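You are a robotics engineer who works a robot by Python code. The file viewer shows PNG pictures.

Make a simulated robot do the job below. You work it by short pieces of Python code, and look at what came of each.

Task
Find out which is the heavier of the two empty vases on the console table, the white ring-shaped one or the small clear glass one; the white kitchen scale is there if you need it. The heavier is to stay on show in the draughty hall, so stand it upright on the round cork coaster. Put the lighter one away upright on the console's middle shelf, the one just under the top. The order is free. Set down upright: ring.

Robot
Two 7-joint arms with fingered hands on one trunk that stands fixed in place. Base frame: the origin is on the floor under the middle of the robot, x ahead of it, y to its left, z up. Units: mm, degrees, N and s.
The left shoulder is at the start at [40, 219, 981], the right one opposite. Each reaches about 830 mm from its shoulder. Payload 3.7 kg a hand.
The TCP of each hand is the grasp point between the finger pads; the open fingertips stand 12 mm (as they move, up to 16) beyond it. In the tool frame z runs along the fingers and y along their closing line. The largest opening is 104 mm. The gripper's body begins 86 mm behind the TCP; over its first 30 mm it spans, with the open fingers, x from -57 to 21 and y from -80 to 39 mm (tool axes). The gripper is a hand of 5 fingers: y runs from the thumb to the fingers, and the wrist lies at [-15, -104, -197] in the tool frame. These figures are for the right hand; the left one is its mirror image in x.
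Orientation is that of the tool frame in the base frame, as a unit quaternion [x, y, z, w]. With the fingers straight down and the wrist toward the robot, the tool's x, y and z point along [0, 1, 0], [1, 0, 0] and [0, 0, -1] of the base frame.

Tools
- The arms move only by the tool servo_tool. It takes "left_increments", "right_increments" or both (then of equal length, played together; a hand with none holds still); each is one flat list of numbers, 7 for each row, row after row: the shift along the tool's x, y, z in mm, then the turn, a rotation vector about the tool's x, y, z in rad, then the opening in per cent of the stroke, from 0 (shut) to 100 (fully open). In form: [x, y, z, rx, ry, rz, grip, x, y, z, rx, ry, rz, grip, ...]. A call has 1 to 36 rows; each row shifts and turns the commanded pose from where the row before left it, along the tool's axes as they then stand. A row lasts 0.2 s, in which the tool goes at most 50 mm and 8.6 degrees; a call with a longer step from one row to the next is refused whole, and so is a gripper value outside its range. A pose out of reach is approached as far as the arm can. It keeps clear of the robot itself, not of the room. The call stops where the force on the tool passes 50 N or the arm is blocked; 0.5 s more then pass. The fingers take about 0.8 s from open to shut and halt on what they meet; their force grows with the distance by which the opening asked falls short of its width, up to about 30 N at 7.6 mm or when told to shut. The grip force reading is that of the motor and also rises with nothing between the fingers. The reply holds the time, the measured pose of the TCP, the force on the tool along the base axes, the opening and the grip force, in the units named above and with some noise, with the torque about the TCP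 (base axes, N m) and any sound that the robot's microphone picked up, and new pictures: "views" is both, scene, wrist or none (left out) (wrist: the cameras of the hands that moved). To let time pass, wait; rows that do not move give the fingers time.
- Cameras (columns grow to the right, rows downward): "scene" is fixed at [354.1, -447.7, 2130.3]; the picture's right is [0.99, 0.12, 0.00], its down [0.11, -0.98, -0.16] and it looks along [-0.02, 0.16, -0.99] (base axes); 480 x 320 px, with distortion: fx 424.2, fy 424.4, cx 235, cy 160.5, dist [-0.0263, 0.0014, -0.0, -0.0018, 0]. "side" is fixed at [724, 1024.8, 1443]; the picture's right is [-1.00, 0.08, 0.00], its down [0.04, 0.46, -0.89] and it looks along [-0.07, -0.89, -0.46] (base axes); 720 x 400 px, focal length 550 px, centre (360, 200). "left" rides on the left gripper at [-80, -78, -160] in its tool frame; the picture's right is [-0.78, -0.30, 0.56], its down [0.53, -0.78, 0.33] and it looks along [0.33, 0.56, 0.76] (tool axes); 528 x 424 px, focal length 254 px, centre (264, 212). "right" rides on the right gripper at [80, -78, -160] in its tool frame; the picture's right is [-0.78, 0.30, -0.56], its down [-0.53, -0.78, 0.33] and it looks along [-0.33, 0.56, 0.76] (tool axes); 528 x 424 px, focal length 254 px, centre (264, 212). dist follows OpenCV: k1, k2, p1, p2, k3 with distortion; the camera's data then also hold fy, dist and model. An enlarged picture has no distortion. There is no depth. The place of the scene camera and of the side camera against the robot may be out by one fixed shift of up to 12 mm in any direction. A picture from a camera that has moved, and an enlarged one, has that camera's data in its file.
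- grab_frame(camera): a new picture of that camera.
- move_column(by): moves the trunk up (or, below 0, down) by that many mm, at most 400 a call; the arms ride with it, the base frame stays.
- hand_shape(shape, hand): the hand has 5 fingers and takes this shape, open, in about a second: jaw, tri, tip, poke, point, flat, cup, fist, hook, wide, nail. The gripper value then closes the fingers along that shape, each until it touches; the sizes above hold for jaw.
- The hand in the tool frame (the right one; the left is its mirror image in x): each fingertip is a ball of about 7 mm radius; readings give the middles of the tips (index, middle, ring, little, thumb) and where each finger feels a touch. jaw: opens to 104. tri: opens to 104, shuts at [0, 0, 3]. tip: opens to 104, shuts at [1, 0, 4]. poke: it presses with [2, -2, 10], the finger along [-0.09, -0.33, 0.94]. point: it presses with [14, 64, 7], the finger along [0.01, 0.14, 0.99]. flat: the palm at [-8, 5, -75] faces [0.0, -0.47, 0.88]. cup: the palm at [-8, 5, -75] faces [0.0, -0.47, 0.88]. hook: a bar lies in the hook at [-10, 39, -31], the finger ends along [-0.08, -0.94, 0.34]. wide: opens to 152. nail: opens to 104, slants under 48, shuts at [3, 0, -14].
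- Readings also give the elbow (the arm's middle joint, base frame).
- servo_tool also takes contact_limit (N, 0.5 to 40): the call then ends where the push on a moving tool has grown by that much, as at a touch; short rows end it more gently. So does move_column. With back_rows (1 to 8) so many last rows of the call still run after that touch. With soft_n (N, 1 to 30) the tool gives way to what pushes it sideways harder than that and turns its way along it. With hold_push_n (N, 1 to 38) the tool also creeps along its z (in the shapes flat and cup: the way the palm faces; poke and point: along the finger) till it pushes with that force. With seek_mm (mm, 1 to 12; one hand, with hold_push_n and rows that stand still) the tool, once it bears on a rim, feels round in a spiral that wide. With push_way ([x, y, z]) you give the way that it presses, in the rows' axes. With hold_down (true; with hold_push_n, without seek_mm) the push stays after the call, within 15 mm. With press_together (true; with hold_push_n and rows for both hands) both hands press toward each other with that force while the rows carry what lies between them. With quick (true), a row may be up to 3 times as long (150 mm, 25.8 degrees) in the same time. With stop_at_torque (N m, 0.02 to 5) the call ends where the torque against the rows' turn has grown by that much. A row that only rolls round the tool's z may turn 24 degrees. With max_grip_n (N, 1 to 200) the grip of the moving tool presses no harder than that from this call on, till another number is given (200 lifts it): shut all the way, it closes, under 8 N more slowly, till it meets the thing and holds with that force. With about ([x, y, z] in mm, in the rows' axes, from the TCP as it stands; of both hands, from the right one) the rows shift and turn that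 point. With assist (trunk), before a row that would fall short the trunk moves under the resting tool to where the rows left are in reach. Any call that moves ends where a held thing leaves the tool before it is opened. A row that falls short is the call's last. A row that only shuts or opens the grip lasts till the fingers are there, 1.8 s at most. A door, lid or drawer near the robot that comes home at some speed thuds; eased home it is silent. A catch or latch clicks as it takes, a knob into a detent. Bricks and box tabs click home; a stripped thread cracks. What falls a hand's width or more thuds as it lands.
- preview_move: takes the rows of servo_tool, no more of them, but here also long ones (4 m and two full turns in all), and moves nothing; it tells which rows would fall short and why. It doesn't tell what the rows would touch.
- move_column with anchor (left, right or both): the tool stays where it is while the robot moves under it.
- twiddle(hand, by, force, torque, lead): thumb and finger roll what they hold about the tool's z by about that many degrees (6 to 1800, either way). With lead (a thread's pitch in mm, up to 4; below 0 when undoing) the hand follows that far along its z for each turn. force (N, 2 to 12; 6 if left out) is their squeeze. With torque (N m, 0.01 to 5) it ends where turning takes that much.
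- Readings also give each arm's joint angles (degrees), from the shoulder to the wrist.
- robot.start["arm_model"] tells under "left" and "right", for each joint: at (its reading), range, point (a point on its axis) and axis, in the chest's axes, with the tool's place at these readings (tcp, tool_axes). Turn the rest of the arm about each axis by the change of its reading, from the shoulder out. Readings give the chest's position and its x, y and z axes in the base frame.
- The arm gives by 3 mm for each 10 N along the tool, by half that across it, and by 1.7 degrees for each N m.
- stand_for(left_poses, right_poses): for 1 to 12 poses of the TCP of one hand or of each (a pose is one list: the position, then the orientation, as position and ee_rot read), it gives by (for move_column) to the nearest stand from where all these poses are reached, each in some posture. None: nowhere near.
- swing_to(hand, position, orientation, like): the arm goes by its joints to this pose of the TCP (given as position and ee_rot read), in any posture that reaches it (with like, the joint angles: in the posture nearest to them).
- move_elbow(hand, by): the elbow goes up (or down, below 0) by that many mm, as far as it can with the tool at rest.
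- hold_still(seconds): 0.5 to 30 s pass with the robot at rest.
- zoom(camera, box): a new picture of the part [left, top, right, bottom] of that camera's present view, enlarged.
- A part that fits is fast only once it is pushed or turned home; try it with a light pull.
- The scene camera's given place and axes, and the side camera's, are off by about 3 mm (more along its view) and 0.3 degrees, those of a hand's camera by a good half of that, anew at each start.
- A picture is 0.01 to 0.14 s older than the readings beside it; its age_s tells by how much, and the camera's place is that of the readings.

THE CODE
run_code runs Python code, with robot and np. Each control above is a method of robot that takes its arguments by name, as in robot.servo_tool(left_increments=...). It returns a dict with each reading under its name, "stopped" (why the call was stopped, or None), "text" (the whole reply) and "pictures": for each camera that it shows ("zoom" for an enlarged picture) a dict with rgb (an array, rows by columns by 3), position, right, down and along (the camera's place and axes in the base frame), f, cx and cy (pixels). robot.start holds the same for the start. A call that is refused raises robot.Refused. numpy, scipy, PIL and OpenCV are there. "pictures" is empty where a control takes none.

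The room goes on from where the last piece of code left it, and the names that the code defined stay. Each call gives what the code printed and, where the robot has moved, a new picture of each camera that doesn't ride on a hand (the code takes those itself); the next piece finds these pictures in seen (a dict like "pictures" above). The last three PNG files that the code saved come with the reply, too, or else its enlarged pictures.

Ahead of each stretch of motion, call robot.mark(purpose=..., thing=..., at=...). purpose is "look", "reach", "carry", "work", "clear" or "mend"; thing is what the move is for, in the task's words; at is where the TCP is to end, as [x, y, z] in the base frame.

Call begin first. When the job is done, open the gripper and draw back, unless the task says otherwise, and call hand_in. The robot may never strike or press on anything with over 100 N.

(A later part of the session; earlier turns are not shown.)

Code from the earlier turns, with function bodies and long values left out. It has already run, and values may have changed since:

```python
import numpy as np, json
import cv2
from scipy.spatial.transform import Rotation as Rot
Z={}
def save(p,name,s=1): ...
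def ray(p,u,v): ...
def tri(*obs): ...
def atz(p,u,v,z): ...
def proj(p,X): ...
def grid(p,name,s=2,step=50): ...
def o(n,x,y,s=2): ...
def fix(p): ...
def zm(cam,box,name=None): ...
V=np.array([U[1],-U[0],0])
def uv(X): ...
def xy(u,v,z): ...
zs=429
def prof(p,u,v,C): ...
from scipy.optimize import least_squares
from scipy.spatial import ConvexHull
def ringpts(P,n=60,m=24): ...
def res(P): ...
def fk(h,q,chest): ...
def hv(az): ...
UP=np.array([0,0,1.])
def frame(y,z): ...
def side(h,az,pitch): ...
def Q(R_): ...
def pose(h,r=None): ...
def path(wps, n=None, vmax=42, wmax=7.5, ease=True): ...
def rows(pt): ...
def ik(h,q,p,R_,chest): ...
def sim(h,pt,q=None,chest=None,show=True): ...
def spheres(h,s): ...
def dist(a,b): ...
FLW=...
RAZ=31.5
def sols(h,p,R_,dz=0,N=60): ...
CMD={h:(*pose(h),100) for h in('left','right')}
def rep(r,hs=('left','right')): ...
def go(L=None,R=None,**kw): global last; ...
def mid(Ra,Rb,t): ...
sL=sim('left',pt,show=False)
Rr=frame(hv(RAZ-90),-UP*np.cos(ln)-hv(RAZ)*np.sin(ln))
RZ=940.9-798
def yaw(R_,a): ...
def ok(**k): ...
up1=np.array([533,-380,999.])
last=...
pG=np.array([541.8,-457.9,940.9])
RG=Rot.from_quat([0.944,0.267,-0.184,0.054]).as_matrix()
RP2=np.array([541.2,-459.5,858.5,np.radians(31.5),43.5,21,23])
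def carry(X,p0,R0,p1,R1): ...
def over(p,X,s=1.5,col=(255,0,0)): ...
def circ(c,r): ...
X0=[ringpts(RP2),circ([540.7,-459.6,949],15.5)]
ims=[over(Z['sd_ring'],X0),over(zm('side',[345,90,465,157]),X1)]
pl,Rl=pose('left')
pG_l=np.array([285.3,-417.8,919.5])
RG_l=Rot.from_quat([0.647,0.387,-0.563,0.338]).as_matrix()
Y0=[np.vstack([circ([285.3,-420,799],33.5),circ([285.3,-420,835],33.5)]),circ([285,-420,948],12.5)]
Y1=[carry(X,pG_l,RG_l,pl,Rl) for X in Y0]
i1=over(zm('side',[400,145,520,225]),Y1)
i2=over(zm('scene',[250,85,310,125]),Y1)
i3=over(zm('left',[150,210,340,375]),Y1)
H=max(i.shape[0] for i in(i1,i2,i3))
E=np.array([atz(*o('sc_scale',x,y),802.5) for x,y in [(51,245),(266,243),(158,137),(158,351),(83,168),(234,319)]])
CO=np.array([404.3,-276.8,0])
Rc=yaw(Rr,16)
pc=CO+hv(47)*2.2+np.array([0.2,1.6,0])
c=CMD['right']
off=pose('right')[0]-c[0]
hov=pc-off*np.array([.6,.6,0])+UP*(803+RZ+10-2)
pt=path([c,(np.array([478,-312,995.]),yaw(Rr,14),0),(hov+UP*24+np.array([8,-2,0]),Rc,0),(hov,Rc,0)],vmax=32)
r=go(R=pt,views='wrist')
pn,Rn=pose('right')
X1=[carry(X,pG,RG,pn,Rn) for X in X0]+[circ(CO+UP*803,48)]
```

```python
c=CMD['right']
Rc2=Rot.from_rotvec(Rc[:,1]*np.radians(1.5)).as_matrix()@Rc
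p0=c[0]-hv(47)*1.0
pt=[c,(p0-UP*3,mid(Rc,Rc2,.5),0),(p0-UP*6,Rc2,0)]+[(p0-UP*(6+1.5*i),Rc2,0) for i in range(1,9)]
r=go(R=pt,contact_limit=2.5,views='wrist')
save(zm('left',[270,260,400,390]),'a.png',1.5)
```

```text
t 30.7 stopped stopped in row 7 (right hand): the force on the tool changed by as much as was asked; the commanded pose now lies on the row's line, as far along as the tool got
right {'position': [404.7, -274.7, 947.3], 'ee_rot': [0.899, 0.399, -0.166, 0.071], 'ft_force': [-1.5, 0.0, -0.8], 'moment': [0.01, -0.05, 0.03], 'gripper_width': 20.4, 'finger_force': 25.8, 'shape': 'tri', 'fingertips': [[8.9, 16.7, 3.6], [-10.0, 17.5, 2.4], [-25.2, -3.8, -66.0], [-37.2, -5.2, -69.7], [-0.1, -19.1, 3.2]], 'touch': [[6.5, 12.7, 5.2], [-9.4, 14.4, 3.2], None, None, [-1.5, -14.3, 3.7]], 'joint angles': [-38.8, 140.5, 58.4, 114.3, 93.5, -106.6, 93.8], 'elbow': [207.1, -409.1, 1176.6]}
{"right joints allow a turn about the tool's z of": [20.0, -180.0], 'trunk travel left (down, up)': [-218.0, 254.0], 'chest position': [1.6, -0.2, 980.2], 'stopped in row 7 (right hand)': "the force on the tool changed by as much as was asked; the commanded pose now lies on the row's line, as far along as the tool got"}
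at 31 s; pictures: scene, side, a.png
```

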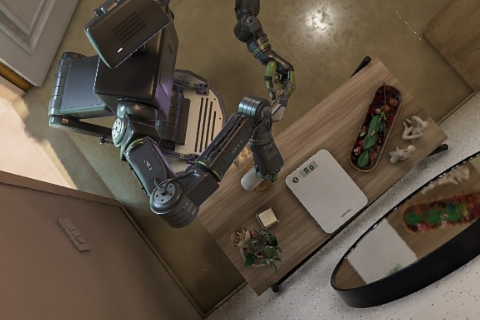

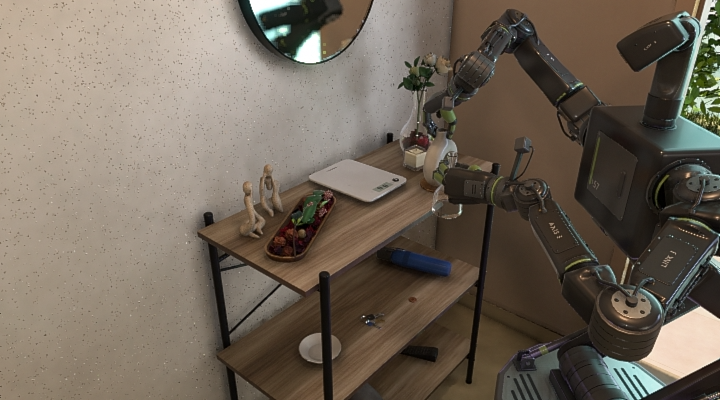

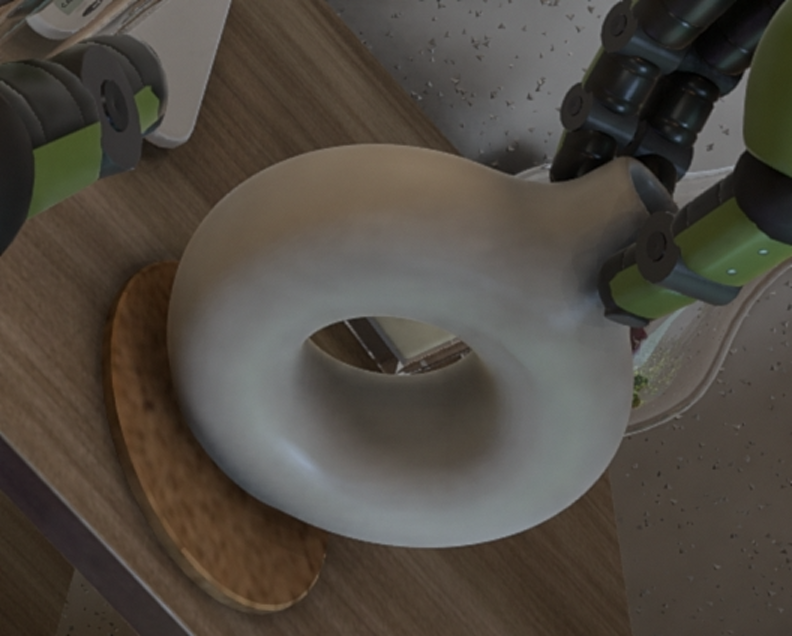

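```python
c=CMD['right']
back=np.array([300,-345,1040.])
ptb=path([(c[0],c[1],56),(c[0]+UP*38,c[1],62),(np.array([375,-292,1022.]),yaw(c[1],6),80),(back,yaw(c[1],20),100)],vmax=36)
s2=sim('right',ptb,show=False);print([round(dist(spheres('right',s),FLW)) for s in s2],[round(dist(spheres('right',s),spheres('left',sL[-1]))) for s in s2],s2[-1][0],s2[-1][1][3])
assert ok(right_increments=rows(ptb))
robot.mark(purpose='clear',thing='white ring-shaped vase',at=back.tolist())
r=go(R=[c,(c[0]-UP*0.8,c[1],0),(c[0]-UP*0.8,c[1],56)])
print(r.get('right_touch'))
if r['right_gripper_width']>50 and not r['stopped']:
    ptb[0]=CMD['right']
    r=go(R=ptb,views='wrist')
save(zm('side',[385,115,505,205]),'a.png',1.5)
save(zm('scene',[225,150,295,200]),'b.png',2)
```

```text
[102, 101, 99, 89, 78, 62, 46, 37, 33] [96, 110, 134, 160, 182, 204, 228, 246, 256] [  -3.5  119.4   51.1  126.4   99.8 -109.7   60.3] [  64.4 -486.  1149.8]
t 32.3 stopped None
right {'position': [405.3, -274.7, 945.3], 'ee_rot': [0.899, 0.398, -0.166, 0.072], 'ft_force': [-0.3, 0.3, -0.1], 'moment': [-0.01, -0.01, 0.01], 'gripper_width': 58.3, 'finger_force': 0.2, 'shape': 'tri', 'fingertips': [[8.7, 35.5, 3.7], [-8.4, 35.8, 4.0], [-25.0, -5.9, -56.1], [-35.9, -8.0, -62.9], [0.0, -38.4, 3.2]], 'joint angles': [-38.9, 140.4, 58.3, 114.5, 93.4, -106.5, 93.9], 'elbow': [206.0, -405.0, 1171.2]}
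{"right joints allow a turn about the tool's z of": [20.0, -180.0], 'trunk travel left (down, up)': [-218.0, 254.0], 'chest position': [-0.0, -0.1, 981.1]}
None
t 34.7 stopped None
right {'position': [297.3, -344.1, 1039.0], 'ee_rot': [0.818, 0.546, -0.149, 0.103], 'ft_force': [-0.3, 0.0, 0.0], 'moment': [0.03, 0.02, 0.0], 'gripper_width': 97.5, 'finger_force': 0.0, 'shape': 'tri', 'fingertips': [[9.4, 54.5, 3.8], [-7.8, 59.1, 4.1], [-25.0, -7.1, -55.4], [-36.1, -8.0, -61.5], [-0.1, -59.0, 1.9]], 'joint angles': [4.6, 124.3, 41.1, 127.0, 102.5, -103.3, 60.3], 'elbow': [39.4, -473.8, 1170.2]}
{"right joints allow a turn about the tool's z of": [50.0, -150.0], 'trunk travel left (down, up)': [-218.0, 254.0], 'chest position': [-0.4, 0.0, 979.9]}
at 36 s; pictures: scene, side, a.png, b.png
```

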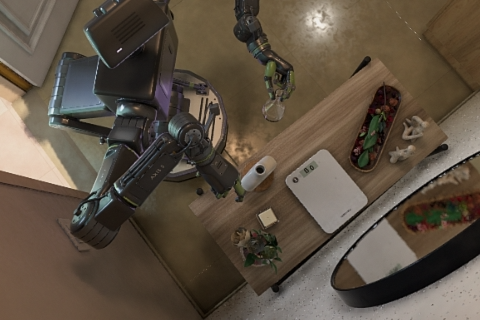

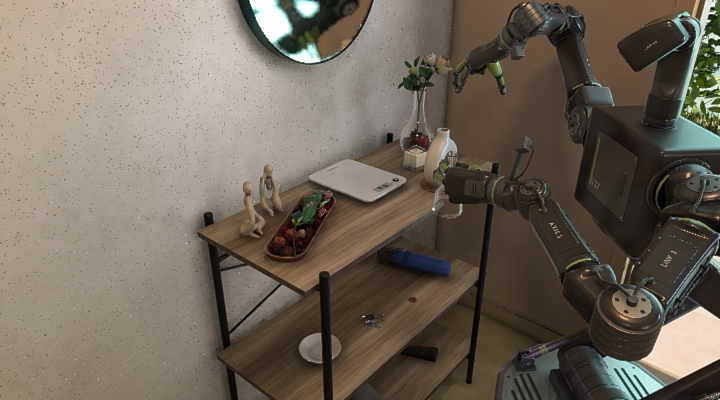

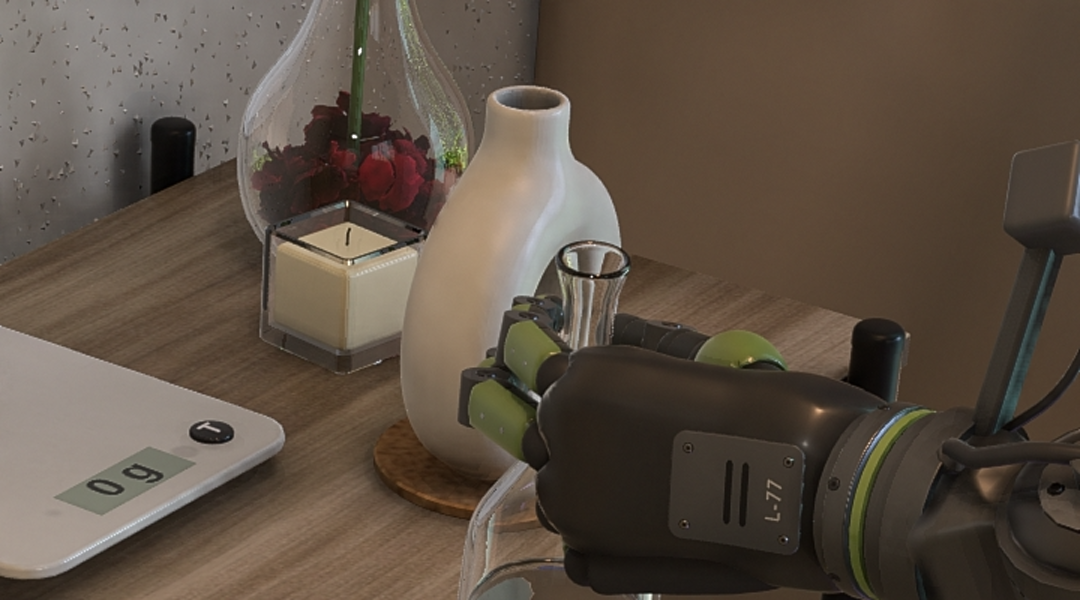

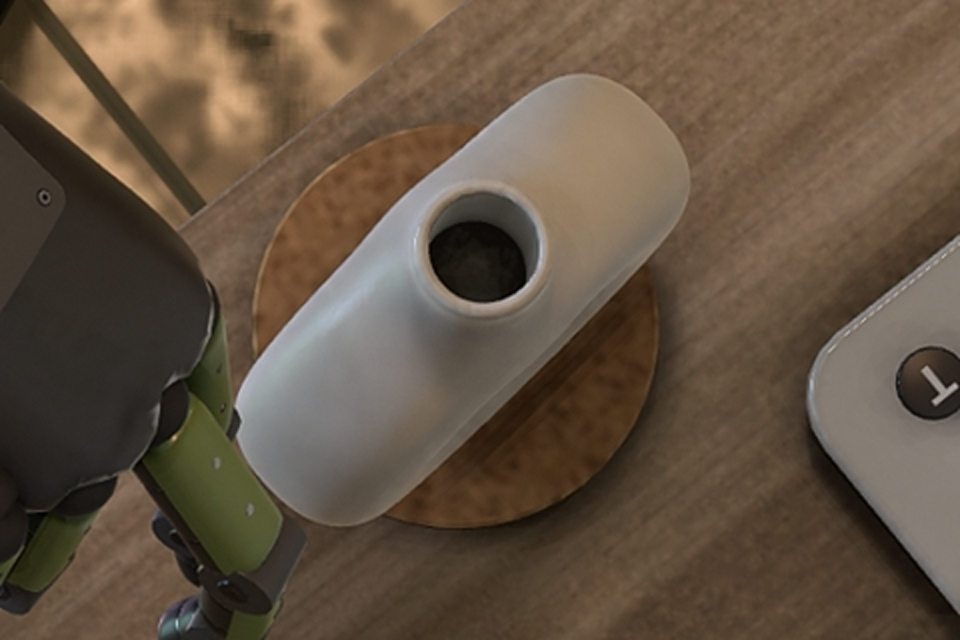

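```python
a=zm('scene',[250,85,304,125],'g_sc');grid(a,'a.png')
b=zm('side',[405,147,505,225],'g_sd');grid(b,'b.png')
c_=zm('left',[130,205,350,390],'g_l');grid(c_,'c.png')
pl,Rl=pose('left');print(pl,last['left_touch'])
```

```text
[429.8 -62.5 951.2] [[-8.1, 7.2, 1.9], [8.5, 8.6, 4.9], None, None, [0.0, -9.5, 2.6]]
at 39 s; pictures: a.png, b.png, c.png
```

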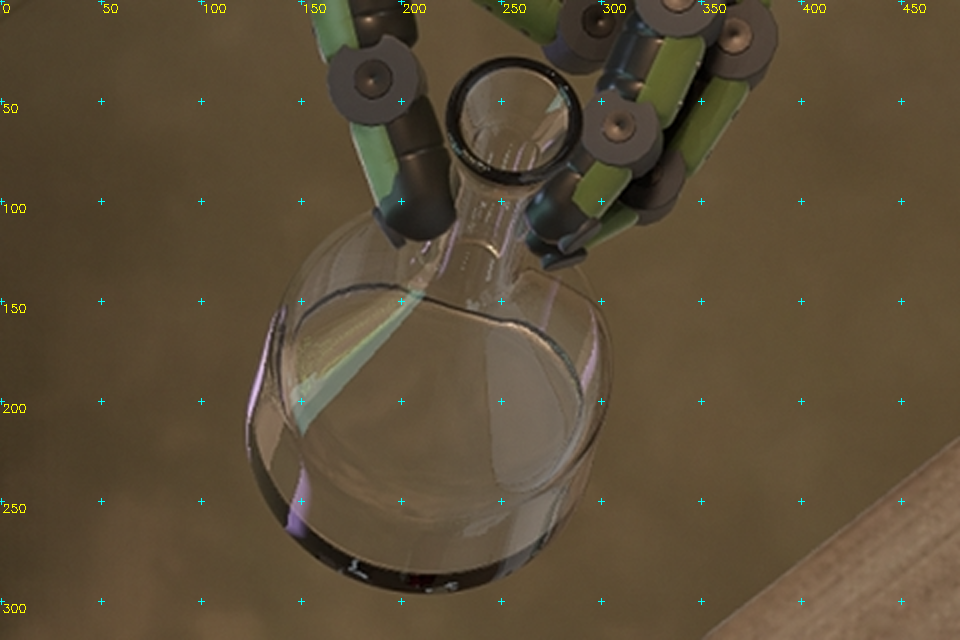

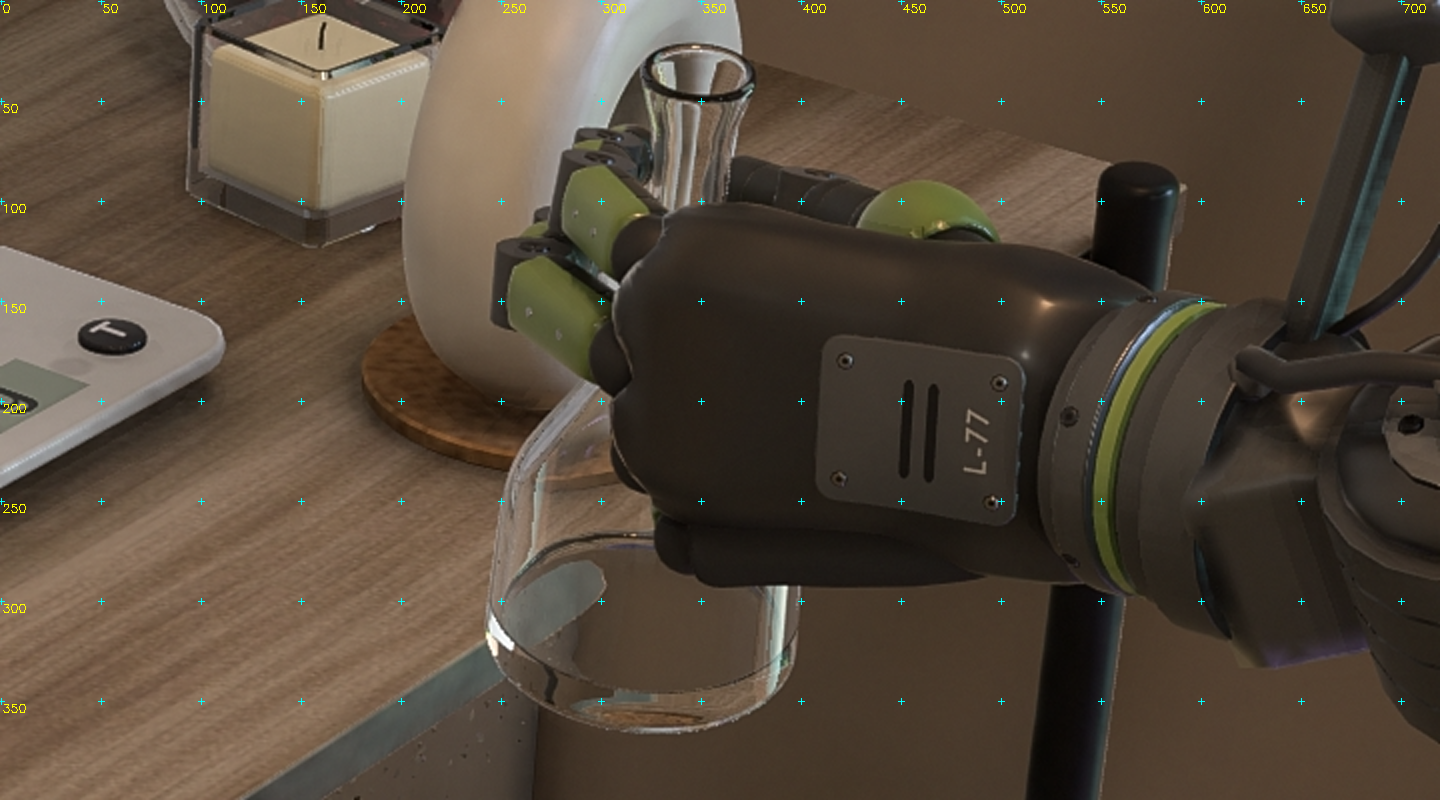

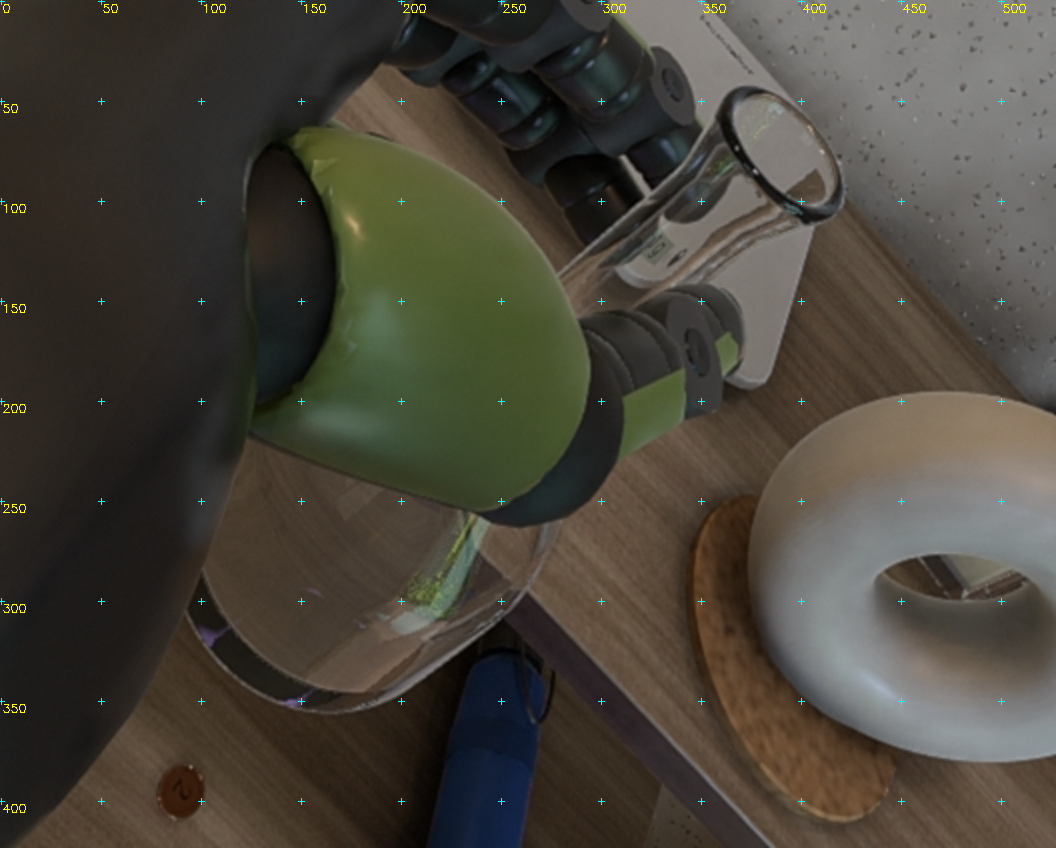

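```python
gt=tri(o('g_sc',515,121),o('g_sd',699,73),o('g_l',781,155));print('top',gt)
sil={'g_sc':[(246,425),(255,480),(290,535),(350,578),(425,594),(500,578),(550,540),(585,490),(612,380),(262,365)],
'g_sd':[(486,615),(492,560),(495,665),(540,705),(600,727),(670,735),(740,718),(785,685),(799,620)],
'g_l':[(190,618),(225,668),(275,702),(335,714),(400,698),(460,655),(510,605)]}
def gbody(P):
    b=np.array(P[:3]);ax=gt[0]-b;ax/=np.linalg.norm(ax);e1=np.cross(ax,[0,1,0]);e1/=np.linalg.norm(e1);e2=np.cross(ax,e1)
    t=np.linspace(0,6.283,90)[:,None]
    return np.vstack([b+ax*h+r_*(np.cos(t)*e1+np.sin(t)*e2) for h,r_ in((0,P[3]-3),(3,P[3]),(36,P[3]))])
def res(P):
    X=gbody(P);out=[]
    for n,q in sil.items():
        p=Z[n];h=ConvexHull(proj(p,X)).equations;s=((np.array(P[:3])-p['position'])@p['along'])/p['f']
        out+=list(((np.array(q)/2)@h[:,:2].T+h[:,2]).max(1)*s)
    return np.array(out)
f=least_squares(res,[425,-75,831,33.5],diff_step=1e-4);print(f.x,np.abs(f.fun).max())
gb=f.x[:3];ax=gt[0]-gb;print('len',np.linalg.norm(ax));ax/=np.linalg.norm(ax);print('tilt',np.degrees(np.arccos(ax[2])),ax*100)
gb_t=Rl.T@(gb-pl);ax_t=Rl.T@ax;print(gb_t,ax_t*100)
coin=tri(o('sd_shelf',886,353),o('g_l',181,791));print('coin',coin,uv(coin[0]))
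coin=tri(o('sd_shelf',886,353),o('g_l',181,791),o('r_all',79,743));print('coin',coin,uv(coin[0]))
def upright(az):
    R0=side('left',az,8);a=R0@ax_t;v=np.cross(a,UP)
    return Rot.from_rotvec(v/np.linalg.norm(v)*np.arccos(a@UP)).as_matrix()@R0
for (u,v,az) in((345,125,-85),(340,135,-80),(515,85,-80),(345,125,-95)):
    Rs=upright(az);ps=xy(u,v,zs)-Rs@gb_t
    c=CMD['left']
    w=[c,(xy(398,-88,860),mid(c[1],Rs,.3),0),(xy(u+25,-88,690),mid(c[1],Rs,.8),0),(xy(u+10,-35,ps[2]+42),Rs,0),(ps-V*35+UP*30,Rs,0),(ps+UP*12,Rs,0)]
    pt=path(w,vmax=38);s2=sim('left',pt+[(ps,Rs,0)],show=False)
    print(u,v,az,len(pt),s2[-1][0],'el',uv(s2[-1][1][3]),'wr',uv(s2[-1][1][5]),ok(left_increments=rows(pt+[(ps,Rs,0)])))
```

```text
top (array([431.5, -60.9, 978.3]), [0.2, 0.7, 0.7])
[429.2 -76.8 830.3  34.1] 1.7994386348158662
len 148.8521593824137
tilt 6.203759303649462 [ 1.5 10.7 99.4]
[117.8  -1.4  30.8] [-97.    2.2 -24.2]
coin (array([ 458.8, -268.7,  430. ]), [2.3, 2.3]) [275.3  95.4 430. ]
coin (array([ 457.8, -267.5,  430.4]), [3.6, 1.1, 2.5]) [275.5  93.9 430.4]
345 125 -85 18 [ 32.7 -22.4 -28.   20.9 -31.1  22.1 105.7] el [ 353.6 -334.3  746.1] wr [389.7 -93.8 581.7] True
left hand would fall short: row 15, 16, 17, 18 (row 15: the arm would meet the robot's body; short by 24.0 mm and 0.0 degrees; the last pose is in reach with the trunk moved by -100.0 mm; with assist the robot looks for a place from which the rows are in reach)
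left fingertips at the last pose, as now bent (base frame): [[544.0, -252.0, 559.0], [545.0, -248.0, 543.0], [516.0, -180.0, 544.0], [515.0, -173.0, 533.0], [519.0, -252.0, 551.0]]
340 135 -80 18 [ 37.6 -23.  -60.2  14.6  32.9  23.8  75.4] el [ 354.2 -319.4  760.5] wr [365.6 -87.  581.7] False
515 85 -80 18 [ 43.8 -10.8 -28.1   9.6 -30.5  32.9 116.2] el [ 436.4 -337.8  769. ] wr [ 540.3 -137.   581.9] True
left hand would fall short: row 17, 18 (row 17: the arm would meet the robot's body; short by 5.0 mm and 0.0 degrees; the last pose is in reach with the trunk moved by -100.0 mm; with assist the robot looks for a place from which the rows are in reach)
left fingertips at the last pose, as now bent (base frame): [[539.0, -244.0, 559.0], [541.0, -240.0, 542.0], [530.0, -167.0, 543.0], [531.0, -160.0, 533.0], [515.0, -238.0, 551.0]]
345 125 -95 18 [ 41.5 -22.5 -31.7   8.2 -36.8  32.3 116.8] el [ 376.4 -310.1  775. ] wr [424.2 -88.7 588.5] False
at 42 s; pictures: scene, side
```

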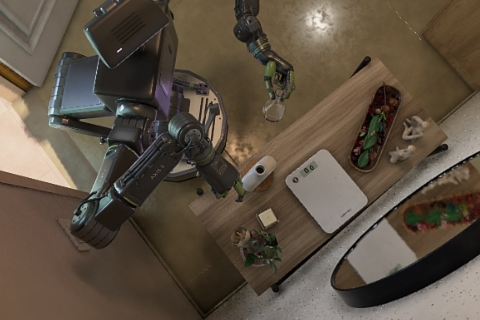

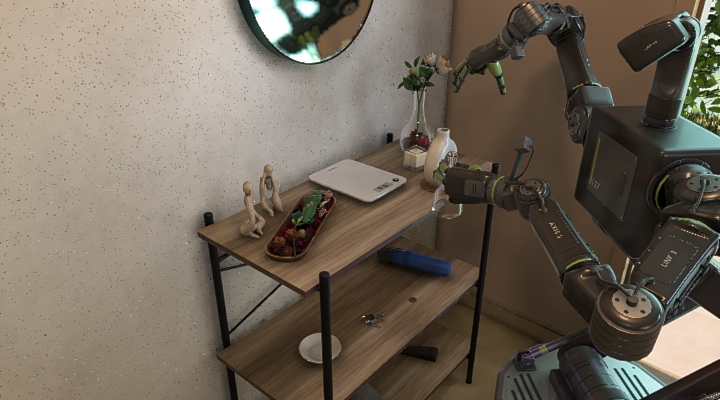

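```python
keys=[uv(atz(*o('sd_shelf',x,y),431)) for x,y in [(757,417),(765,450),(745,484),(655,440),(700,420)]];print(keys)
obs=np.array([k[:2] for k in keys]+[[275.5,95]])
for u,v in((335,130),(330,145),(325,155),(320,165),(338,90),(510,80)):
    print(u,v,(np.linalg.norm(obs-[u,v],axis=1)-34).round())
print('glass foot',uv(gb),'right tips',[ (pose('right')[0]+pose('right')[1]@np.array(t)).round() for t in last['right_fingertips']])
RS=np.array([(*(CO+hv(47.5)*43.5*np.cos(t)+UP*(863+43.5*np.sin(t))),24) for t in np.linspace(0,6.28,20)]+[(*(CO+UP*940),18)])
q=np.array(last['right_joint angles']);P=fk('right',q,np.array(last['chest position']))[2];sp=spheres('right',(q,P,*pose('right'),100))
for dz in(0,-50,-100): s_=sp+[0,0,dz,0];print(dz,round(dist(s_,FLW)),round(dist(s_,RS)))
ch=np.array(last['chest position'])+[0,0,-100]
for (u,v,az) in((328,150,-85),(328,150,-90)):
    Rs=upright(az);ps=xy(u,v,zs)-Rs@gb_t
    c=(CMD['left'][0]-UP*100,CMD['left'][1],0)
    w=[c,(xy(385,-85,760),mid(c[1],Rs,.5),0),(xy(u+25,-70,650),Rs,0),(xy(u+8,10,ps[2]+42),Rs,0),(ps-V*35+UP*30,Rs,0),(ps+UP*12,Rs,0)]
    pt=path(w,vmax=38);s2=sim('left',pt+[(ps,Rs,0)],chest=ch,show=False)
    print(u,v,az,len(pt),s2[-1][0],'el',uv(s2[-1][1][3]),'wr',uv(s2[-1][1][5]))
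print(robot.stand_for(left_poses=[ps.tolist()+Q(Rs)])['text'])
```

```text
[array([383. , 121.9, 431. ]), array([405.1,  98.2, 431. ]), array([438.2,  87.9, 431. ]), array([442.3, 157. , 431. ]), array([408.9, 147.7, 431. ])]
335 130 [15. 43. 77. 77. 42. 35.]
330 145 [24. 54. 88. 79. 45. 40.]
325 155 [33. 64. 98. 83. 50. 44.]
320 165 [ 42.  74. 107.  89.  57.  49.]
338 90 [21. 34. 66. 90. 57. 29.]
510 80 [100.  72.  38.  69.  88. 201.]
glass foot [389.9 -61.3 830.3] right tips [array([ 351., -358., 1032.]), array([ 349., -375., 1038.]), array([ 289., -345., 1100.]), array([ 285., -352., 1109.]), array([ 243., -322., 1037.])]
0 35 110
-50 41 81
-100 60 48
328 150 -85 15 [ 37.5 -11.  -61.6  52.  -44.4  -7.  153.8] el [ 407.1 -354.   641.7] wr [372.6 -68.8 581.7]
328 150 -90 15 [ 40.3 -10.4 -63.   48.9 -32.1  -0.4 144. ] el [ 417.6 -348.2  650.6] wr [391.6 -64.1 581.7]
by: -200.0
at 44 s; pictures: scene, side
```

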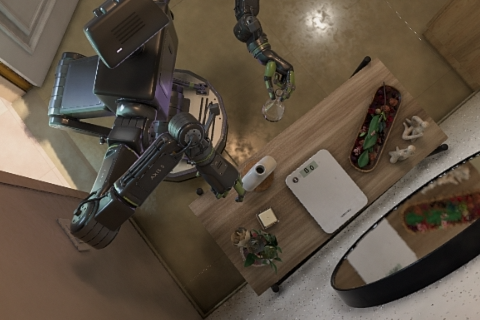

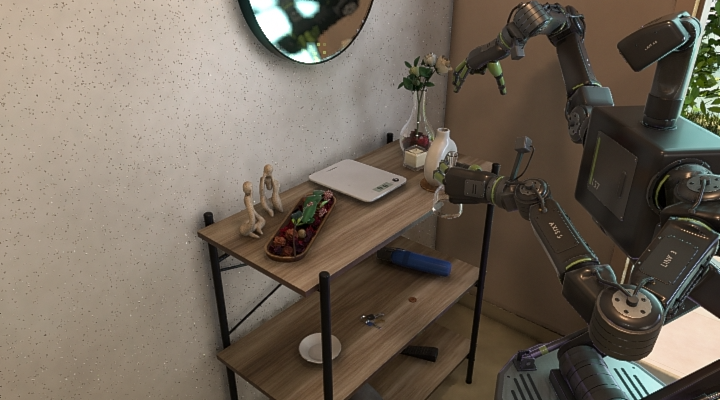

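```python
for (u,v,az) in((328,150,-90),(330,140,-85),(335,95,-85),(335,95,-75),(510,85,-85),(510,85,-75)):
    Rs=upright(az);ps=xy(u,v,zs)-Rs@gb_t
    print(u,v,az,robot.stand_for(left_poses=[ps.tolist()+Q(Rs)])['text'])
print([uv(atz(*o('sd_shelf',x,y),452)) for x,y in [(382,570),(571,566),(476,634),(476,502),(540,615),(545,525)]])
```

```text
328 150 -90 by: -200.0
330 140 -85 by: -200.0
335 95 -85 by: -200.0
335 95 -75 by: -200.0
510 85 -85 by: -200.0
510 85 -75 by: -200.0
[array([651., 186., 452.]), array([578.2, 105.3, 452. ]), array([652.8, 109.3, 452. ]), array([574.1, 185.2, 452. ]), array([618.9,  92.1, 452. ]), array([562.3, 140.2, 452. ])]
at 47 s; pictures: scene, side
```

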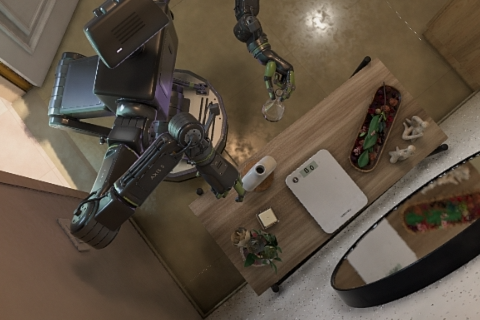

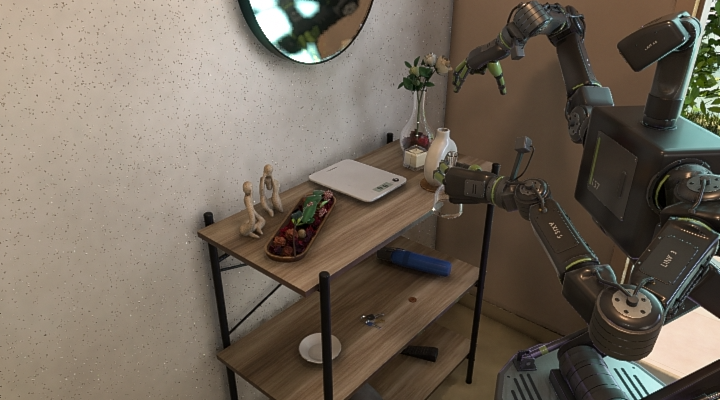

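```python
US,VS=326,150
Rs=upright(-87);ps=xy(US,VS,zs)-Rs@gb_t
robot.mark(purpose='carry',thing='small clear glass vase',at=ps.tolist())
z0=last['chest position'][2]
last=r=robot.move_column(by=-110);rep(r)
for h in CMD: CMD[h]=(*pose(h),CMD[h][2])
c=CMD['left']
w=[c,(xy(388,-88,755),mid(c[1],Rs,.5),0),(xy(US+32,-68,655),Rs,0),(xy(US+10,15,ps[2]+44),Rs,0),(ps-V*35+UP*30,Rs,0),(ps+UP*14,Rs,0)]
pt=path(w,vmax=38)
s2=sim('left',pt,show=False)
def topclear(sp):
    o_=[]
    for x in sp:
        a=uv(x[:3]);d=np.maximum(np.maximum(np.array([0,0,783])-a,a-np.array([789,348,798])),0);o_.append(np.linalg.norm(d)-x[3])
    return min(o_)
def gsph(p,R_): return np.array([(*(p+R_@(gb_t+ax_t*h)),r_) for h,r_ in((10,36),(35,35),(140,15))])
print([round(topclear(np.vstack([spheres('left',s),gsph(s[2],s[3])]))) for s in s2])
good=ok(left_increments=rows(pt+[(ps-UP*6,Rs,0)]));print(good)
if good and not r['stopped'] and min(topclear(np.vstack([spheres('left',s),gsph(s[2],s[3])])) for s in s2)>15:
    r=go(L=pt,views='wrist')
    save(r['pictures']['left'],'a.png',2)
    save(zm('side',[310,250,490,380]),'b.png',1.5)
```

```text
t 48.7 stopped None
left {'position': [430.5, -61.1, 841.9], 'ee_rot': [0.525, 0.542, -0.455, 0.473], 'ft_force': [0.2, -0.1, -2.0], 'moment': [-0.01, -0.02, 0.01], 'gripper_width': 11.8, 'finger_force': 16.0, 'shape': 'tri', 'fingertips': [[-7.9, 11.1, 4.6], [8.5, 12.1, 4.1], [25.1, -4.8, -66.2], [36.6, -5.5, -69.6], [-0.7, -14.2, 2.1]], 'touch': [[-7.1, 7.2, 2.6], [9.6, 7.9, 4.7], None, None, [-0.1, -8.8, 1.3]], 'joint angles': [70.5, 42.0, -72.5, 130.5, 18.0, -39.2, 146.7], 'elbow': [277.7, 415.3, 795.0]}
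right {'position': [297.9, -341.8, 928.6], 'ee_rot': [0.818, 0.546, -0.149, 0.103], 'ft_force': [-0.6, -0.8, 1.0], 'moment': [-0.02, 0.03, -0.01], 'gripper_width': 97.2, 'finger_force': 0.0, 'shape': 'tri', 'fingertips': [[8.7, 58.9, 3.5], [-7.8, 59.1, 4.1], [-25.0, -7.1, -55.4], [-36.1, -8.0, -61.5], [-0.1, -59.0, 1.9]], 'joint angles': [4.7, 124.4, 40.6, 127.2, 102.4, -102.9, 60.5], 'elbow': [38.1, -473.8, 1060.4]}
{'trunk travel left (down, up)': [-108.0, 364.0], 'chest position': [1.0, -1.3, 871.0]}
[35, 47, 67, 72, 80, 95, 112, 126, 141, 138, 113, 89, 75, 77, 82]
True
t 52.2 stopped None
left {'position': [531.7, -270.5, 564.5], 'ee_rot': [0.547, 0.567, -0.42, 0.45], 'ft_force': [-0.2, -0.2, -1.3], 'moment': [-0.01, 0.01, -0.01], 'gripper_width': 10.7, 'finger_force': 16.2, 'shape': 'tri', 'fingertips': [[-8.5, 10.1, 3.3], [8.5, 12.1, 4.1], [25.1, -4.8, -66.2], [36.6, -5.5, -69.6], [1.2, -13.6, 2.8]], 'touch': [[-6.7, 7.3, 1.2], [9.6, 8.0, 3.7], None, None, [0.6, -9.1, 3.2]], 'joint angles': [42.6, -7.1, -69.0, 57.7, -28.9, -10.2, 148.1], 'elbow': [256.0, 159.6, 645.2]}
{"left joints allow a turn about the tool's z of": [10.0, -100.0], 'trunk travel left (down, up)': [-108.0, 364.0], 'chest position': [0.4, -1.6, 869.0]}
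at 53 s; pictures: scene, side, a.png, b.png
```

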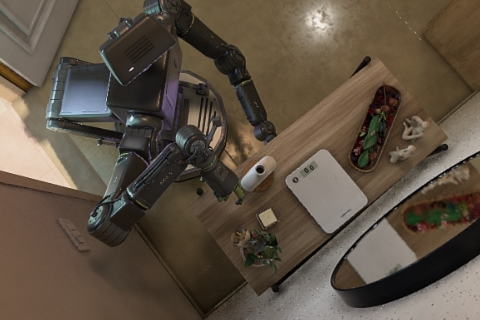

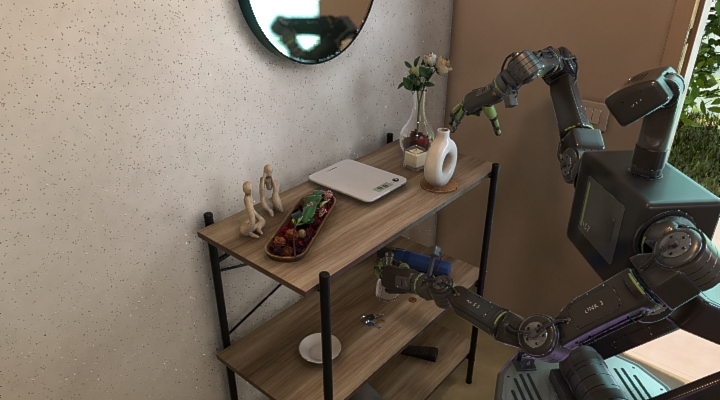

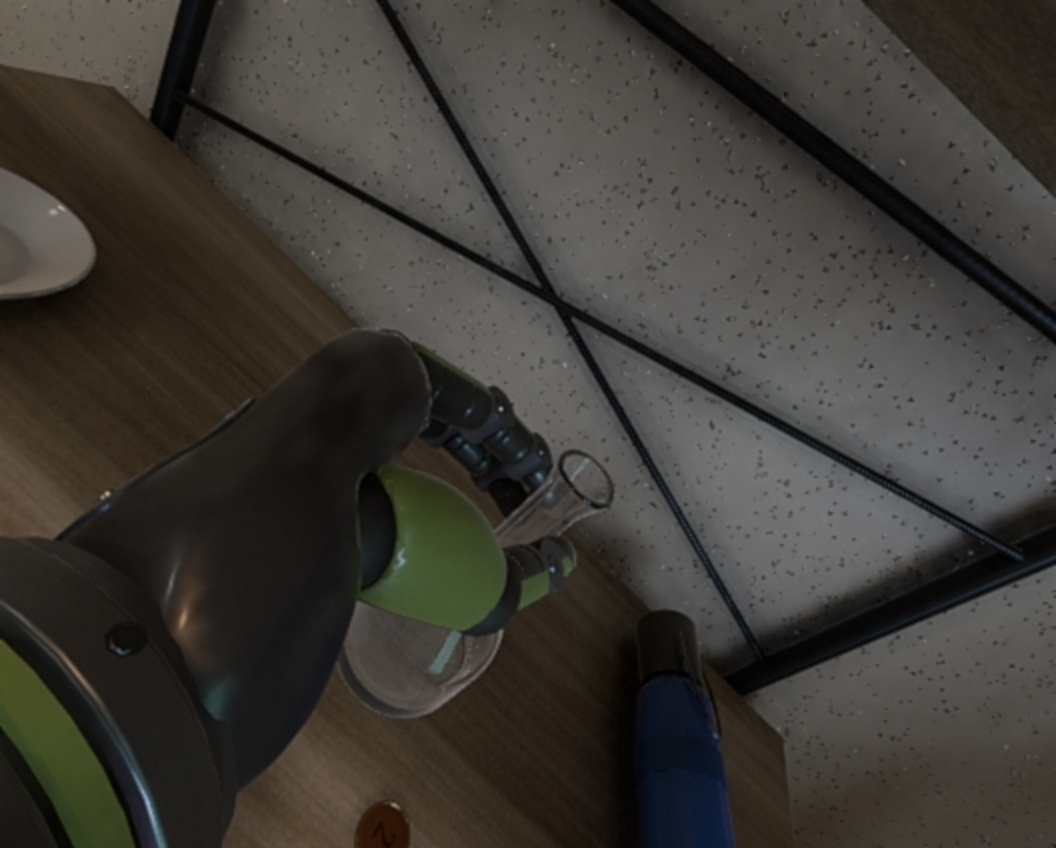

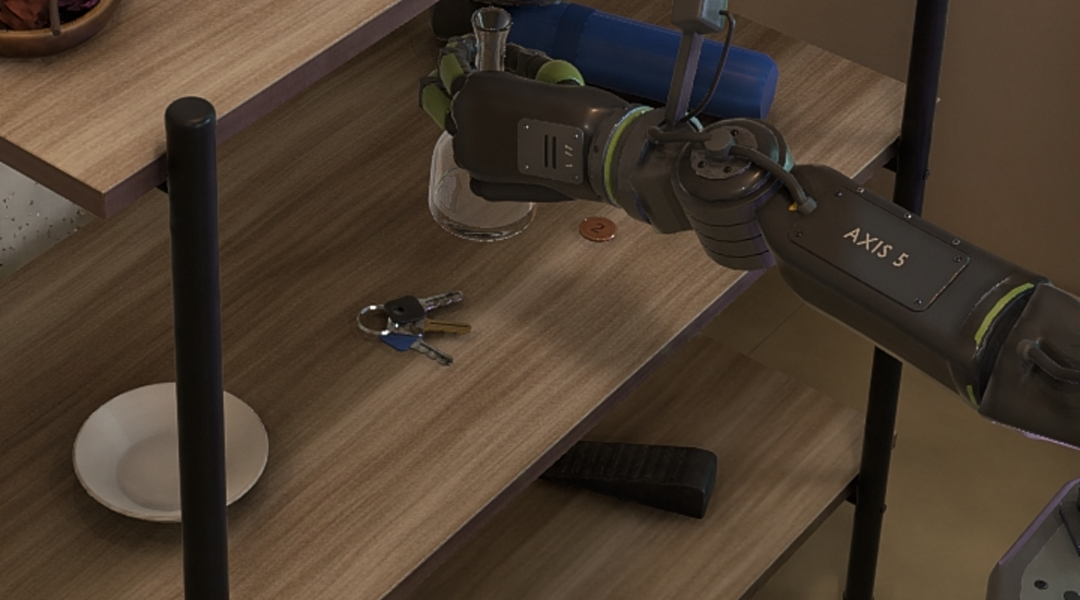

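```python
Z['l3']=r['pictures']['left']
b=zm('side',[355,245,435,310],'g_sd');grid(b,'a.png')
c_=zm('left',[130,205,350,390],'g_l');grid(c_,'b.png')
coin=tri(o('sd_shelf',886,353),o('l3',383,829));print('coin',coin,uv(coin[0]))
print('BRcorner',tri(o('sd_shelf',833,71),o('l3',783,737)),'BL',tri(o('sd_shelf',18,601),o('l3',113,86)))
```

```text
coin (array([ 461. , -266.6,  433.4]), [0.2, 0.2]) [278.4  95.5 433.4]
BRcorner (array([ 444.1, -616.3,  440.8]), [0.8, 0.8]) BL (array([1000. ,  -84.9,  429. ]), [0.2, 0.2])
at 56 s; pictures: a.png, b.png
```

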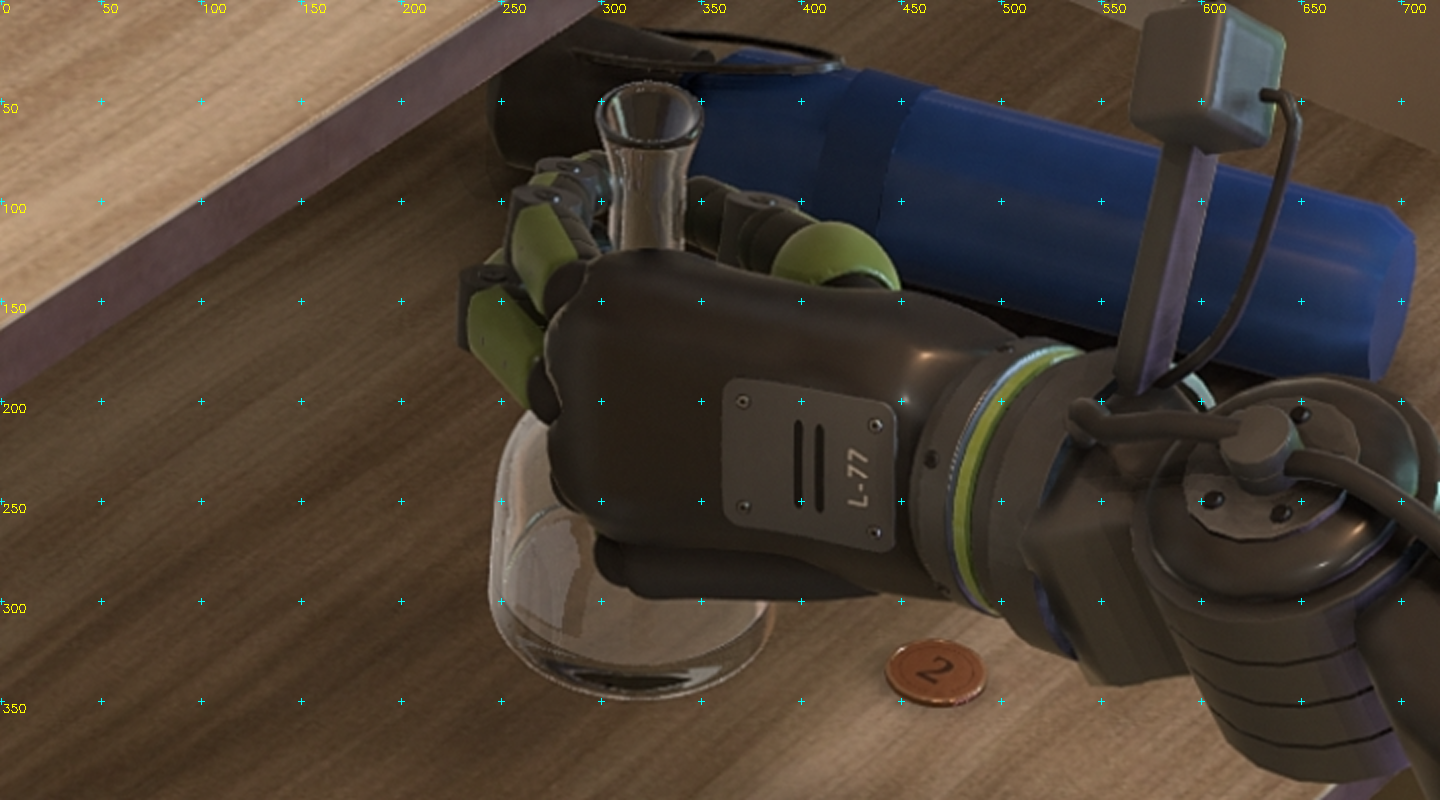

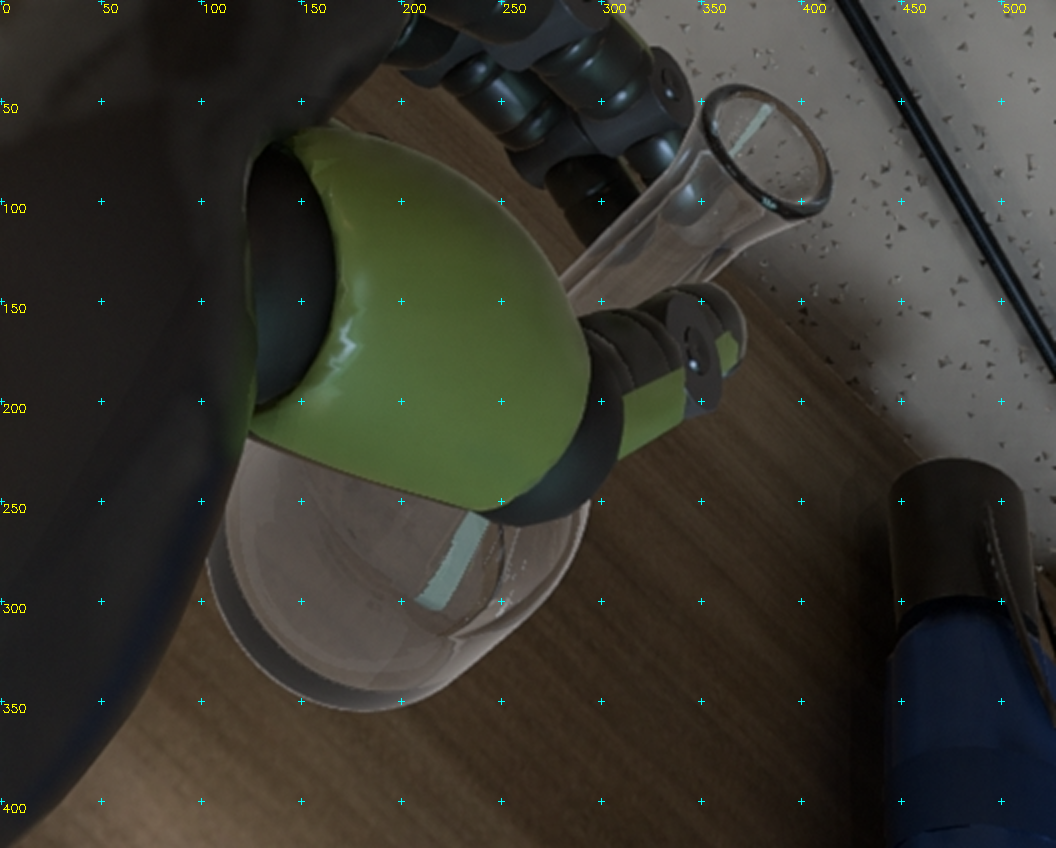

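```python
pl,Rl=pose('left')
gt=tri(o('g_sd',650,114),o('g_l',767,152));print('top',gt,Rl.T@(gt[0]-pl))
sil={'g_sd':[(489,600),(494,520),(503,645),(545,682),(600,697),(645,701),(710,689),(755,660),(775,620)],
'g_l':[(207,575),(225,625),(265,675),(315,704),(365,713),(420,702),(470,668),(520,622)]}
def res2(P):
    Pp=[*P,34.1];return np.r_[res(Pp),np.linalg.norm(gt[0]-P)-148.9]
f=least_squares(res2,pl+Rl@gb_t,diff_step=1e-4);print(f.x,np.abs(f.fun).max(),uv(f.x))
gb=f.x[:3];ax=gt[0]-gb;ax/=np.linalg.norm(ax);print('tilt',np.degrees(np.arccos(ax[2])),ax*100)
print(Rl.T@(gb-pl),Rl.T@ax*100,'before',gb_t,ax_t*100)
```

```text
top (array([ 532.8, -270. ,  591.8]), [0.5, 0.5]) [-26.4   1.6  -7. ]
[ 530.9 -281.1  442.9] 1.262564889421199 [317.6 155.2 442.9]
tilt 4.339457917315902 [ 1.3  7.5 99.7]
[115.4  -3.3  39.7] [-94.9   3.2 -31.3] before [117.8  -1.4  30.8] [-97.    2.2 -24.2]
at 56 s; pictures: none, as the robot has not moved
```

```python
c=CMD['left']
v_=np.cross(ax,UP);Rs2=Rot.from_rotvec(v_/np.linalg.norm(v_)*np.radians(3.8)).as_matrix()@c[1]
pt=[c,(c[0]-UP*2,mid(c[1],Rs2,.5),0),(c[0]-UP*5,Rs2,0)]+[(c[0]-UP*(5+1.5*i),Rs2,0) for i in range(1,12)]
assert ok(left_increments=rows(pt))
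robot.mark(purpose='carry',thing='small clear glass vase',at=(c[0]-UP*12).tolist())
r=go(L=pt,contact_limit=2.2,views='wrist')
b=zm('side',[355,245,435,310],'g_sd');grid(b,'a.png')
c_=zm('left',[130,205,350,390],'g_l');grid(c_,'b.png')
```

```text
t 61.0 stopped stopped in row 10 (left hand): the force on the tool changed by as much as was asked; the commanded pose now lies on the row's line, as far along as the tool got
left {'position': [532.1, -270.4, 549.3], 'ee_rot': [0.566, 0.578, -0.394, 0.437], 'ft_force': [0.2, 0.2, -0.1], 'moment': [-0.02, -0.02, 0.0], 'gripper_width': 10.9, 'finger_force': 15.9, 'shape': 'tri', 'fingertips': [[-7.8, 10.9, 4.0], [8.6, 10.8, 4.5], [25.1, -4.8, -66.2], [36.6, -5.5, -69.6], [-0.6, -14.1, 2.7]], 'touch': [[-7.7, 7.5, 1.5], [8.9, 7.0, 3.6], None, None, [-0.9, -8.2, 1.5]], 'joint angles': [44.0, -7.2, -71.9, 56.6, -27.3, -12.2, 146.4], 'elbow': [261.9, 161.0, 649.6]}
{"left joints allow a turn about the tool's z of": [10.0, -90.0], 'trunk travel left (down, up)': [-107.0, 364.0], 'chest position': [0.2, -1.5, 869.0], 'stopped in row 10 (left hand)': "the force on the tool changed by as much as was asked; the commanded pose now lies on the row's line, as far along as the tool got"}
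at 62 s; pictures: scene, side, a.png, b.png
```

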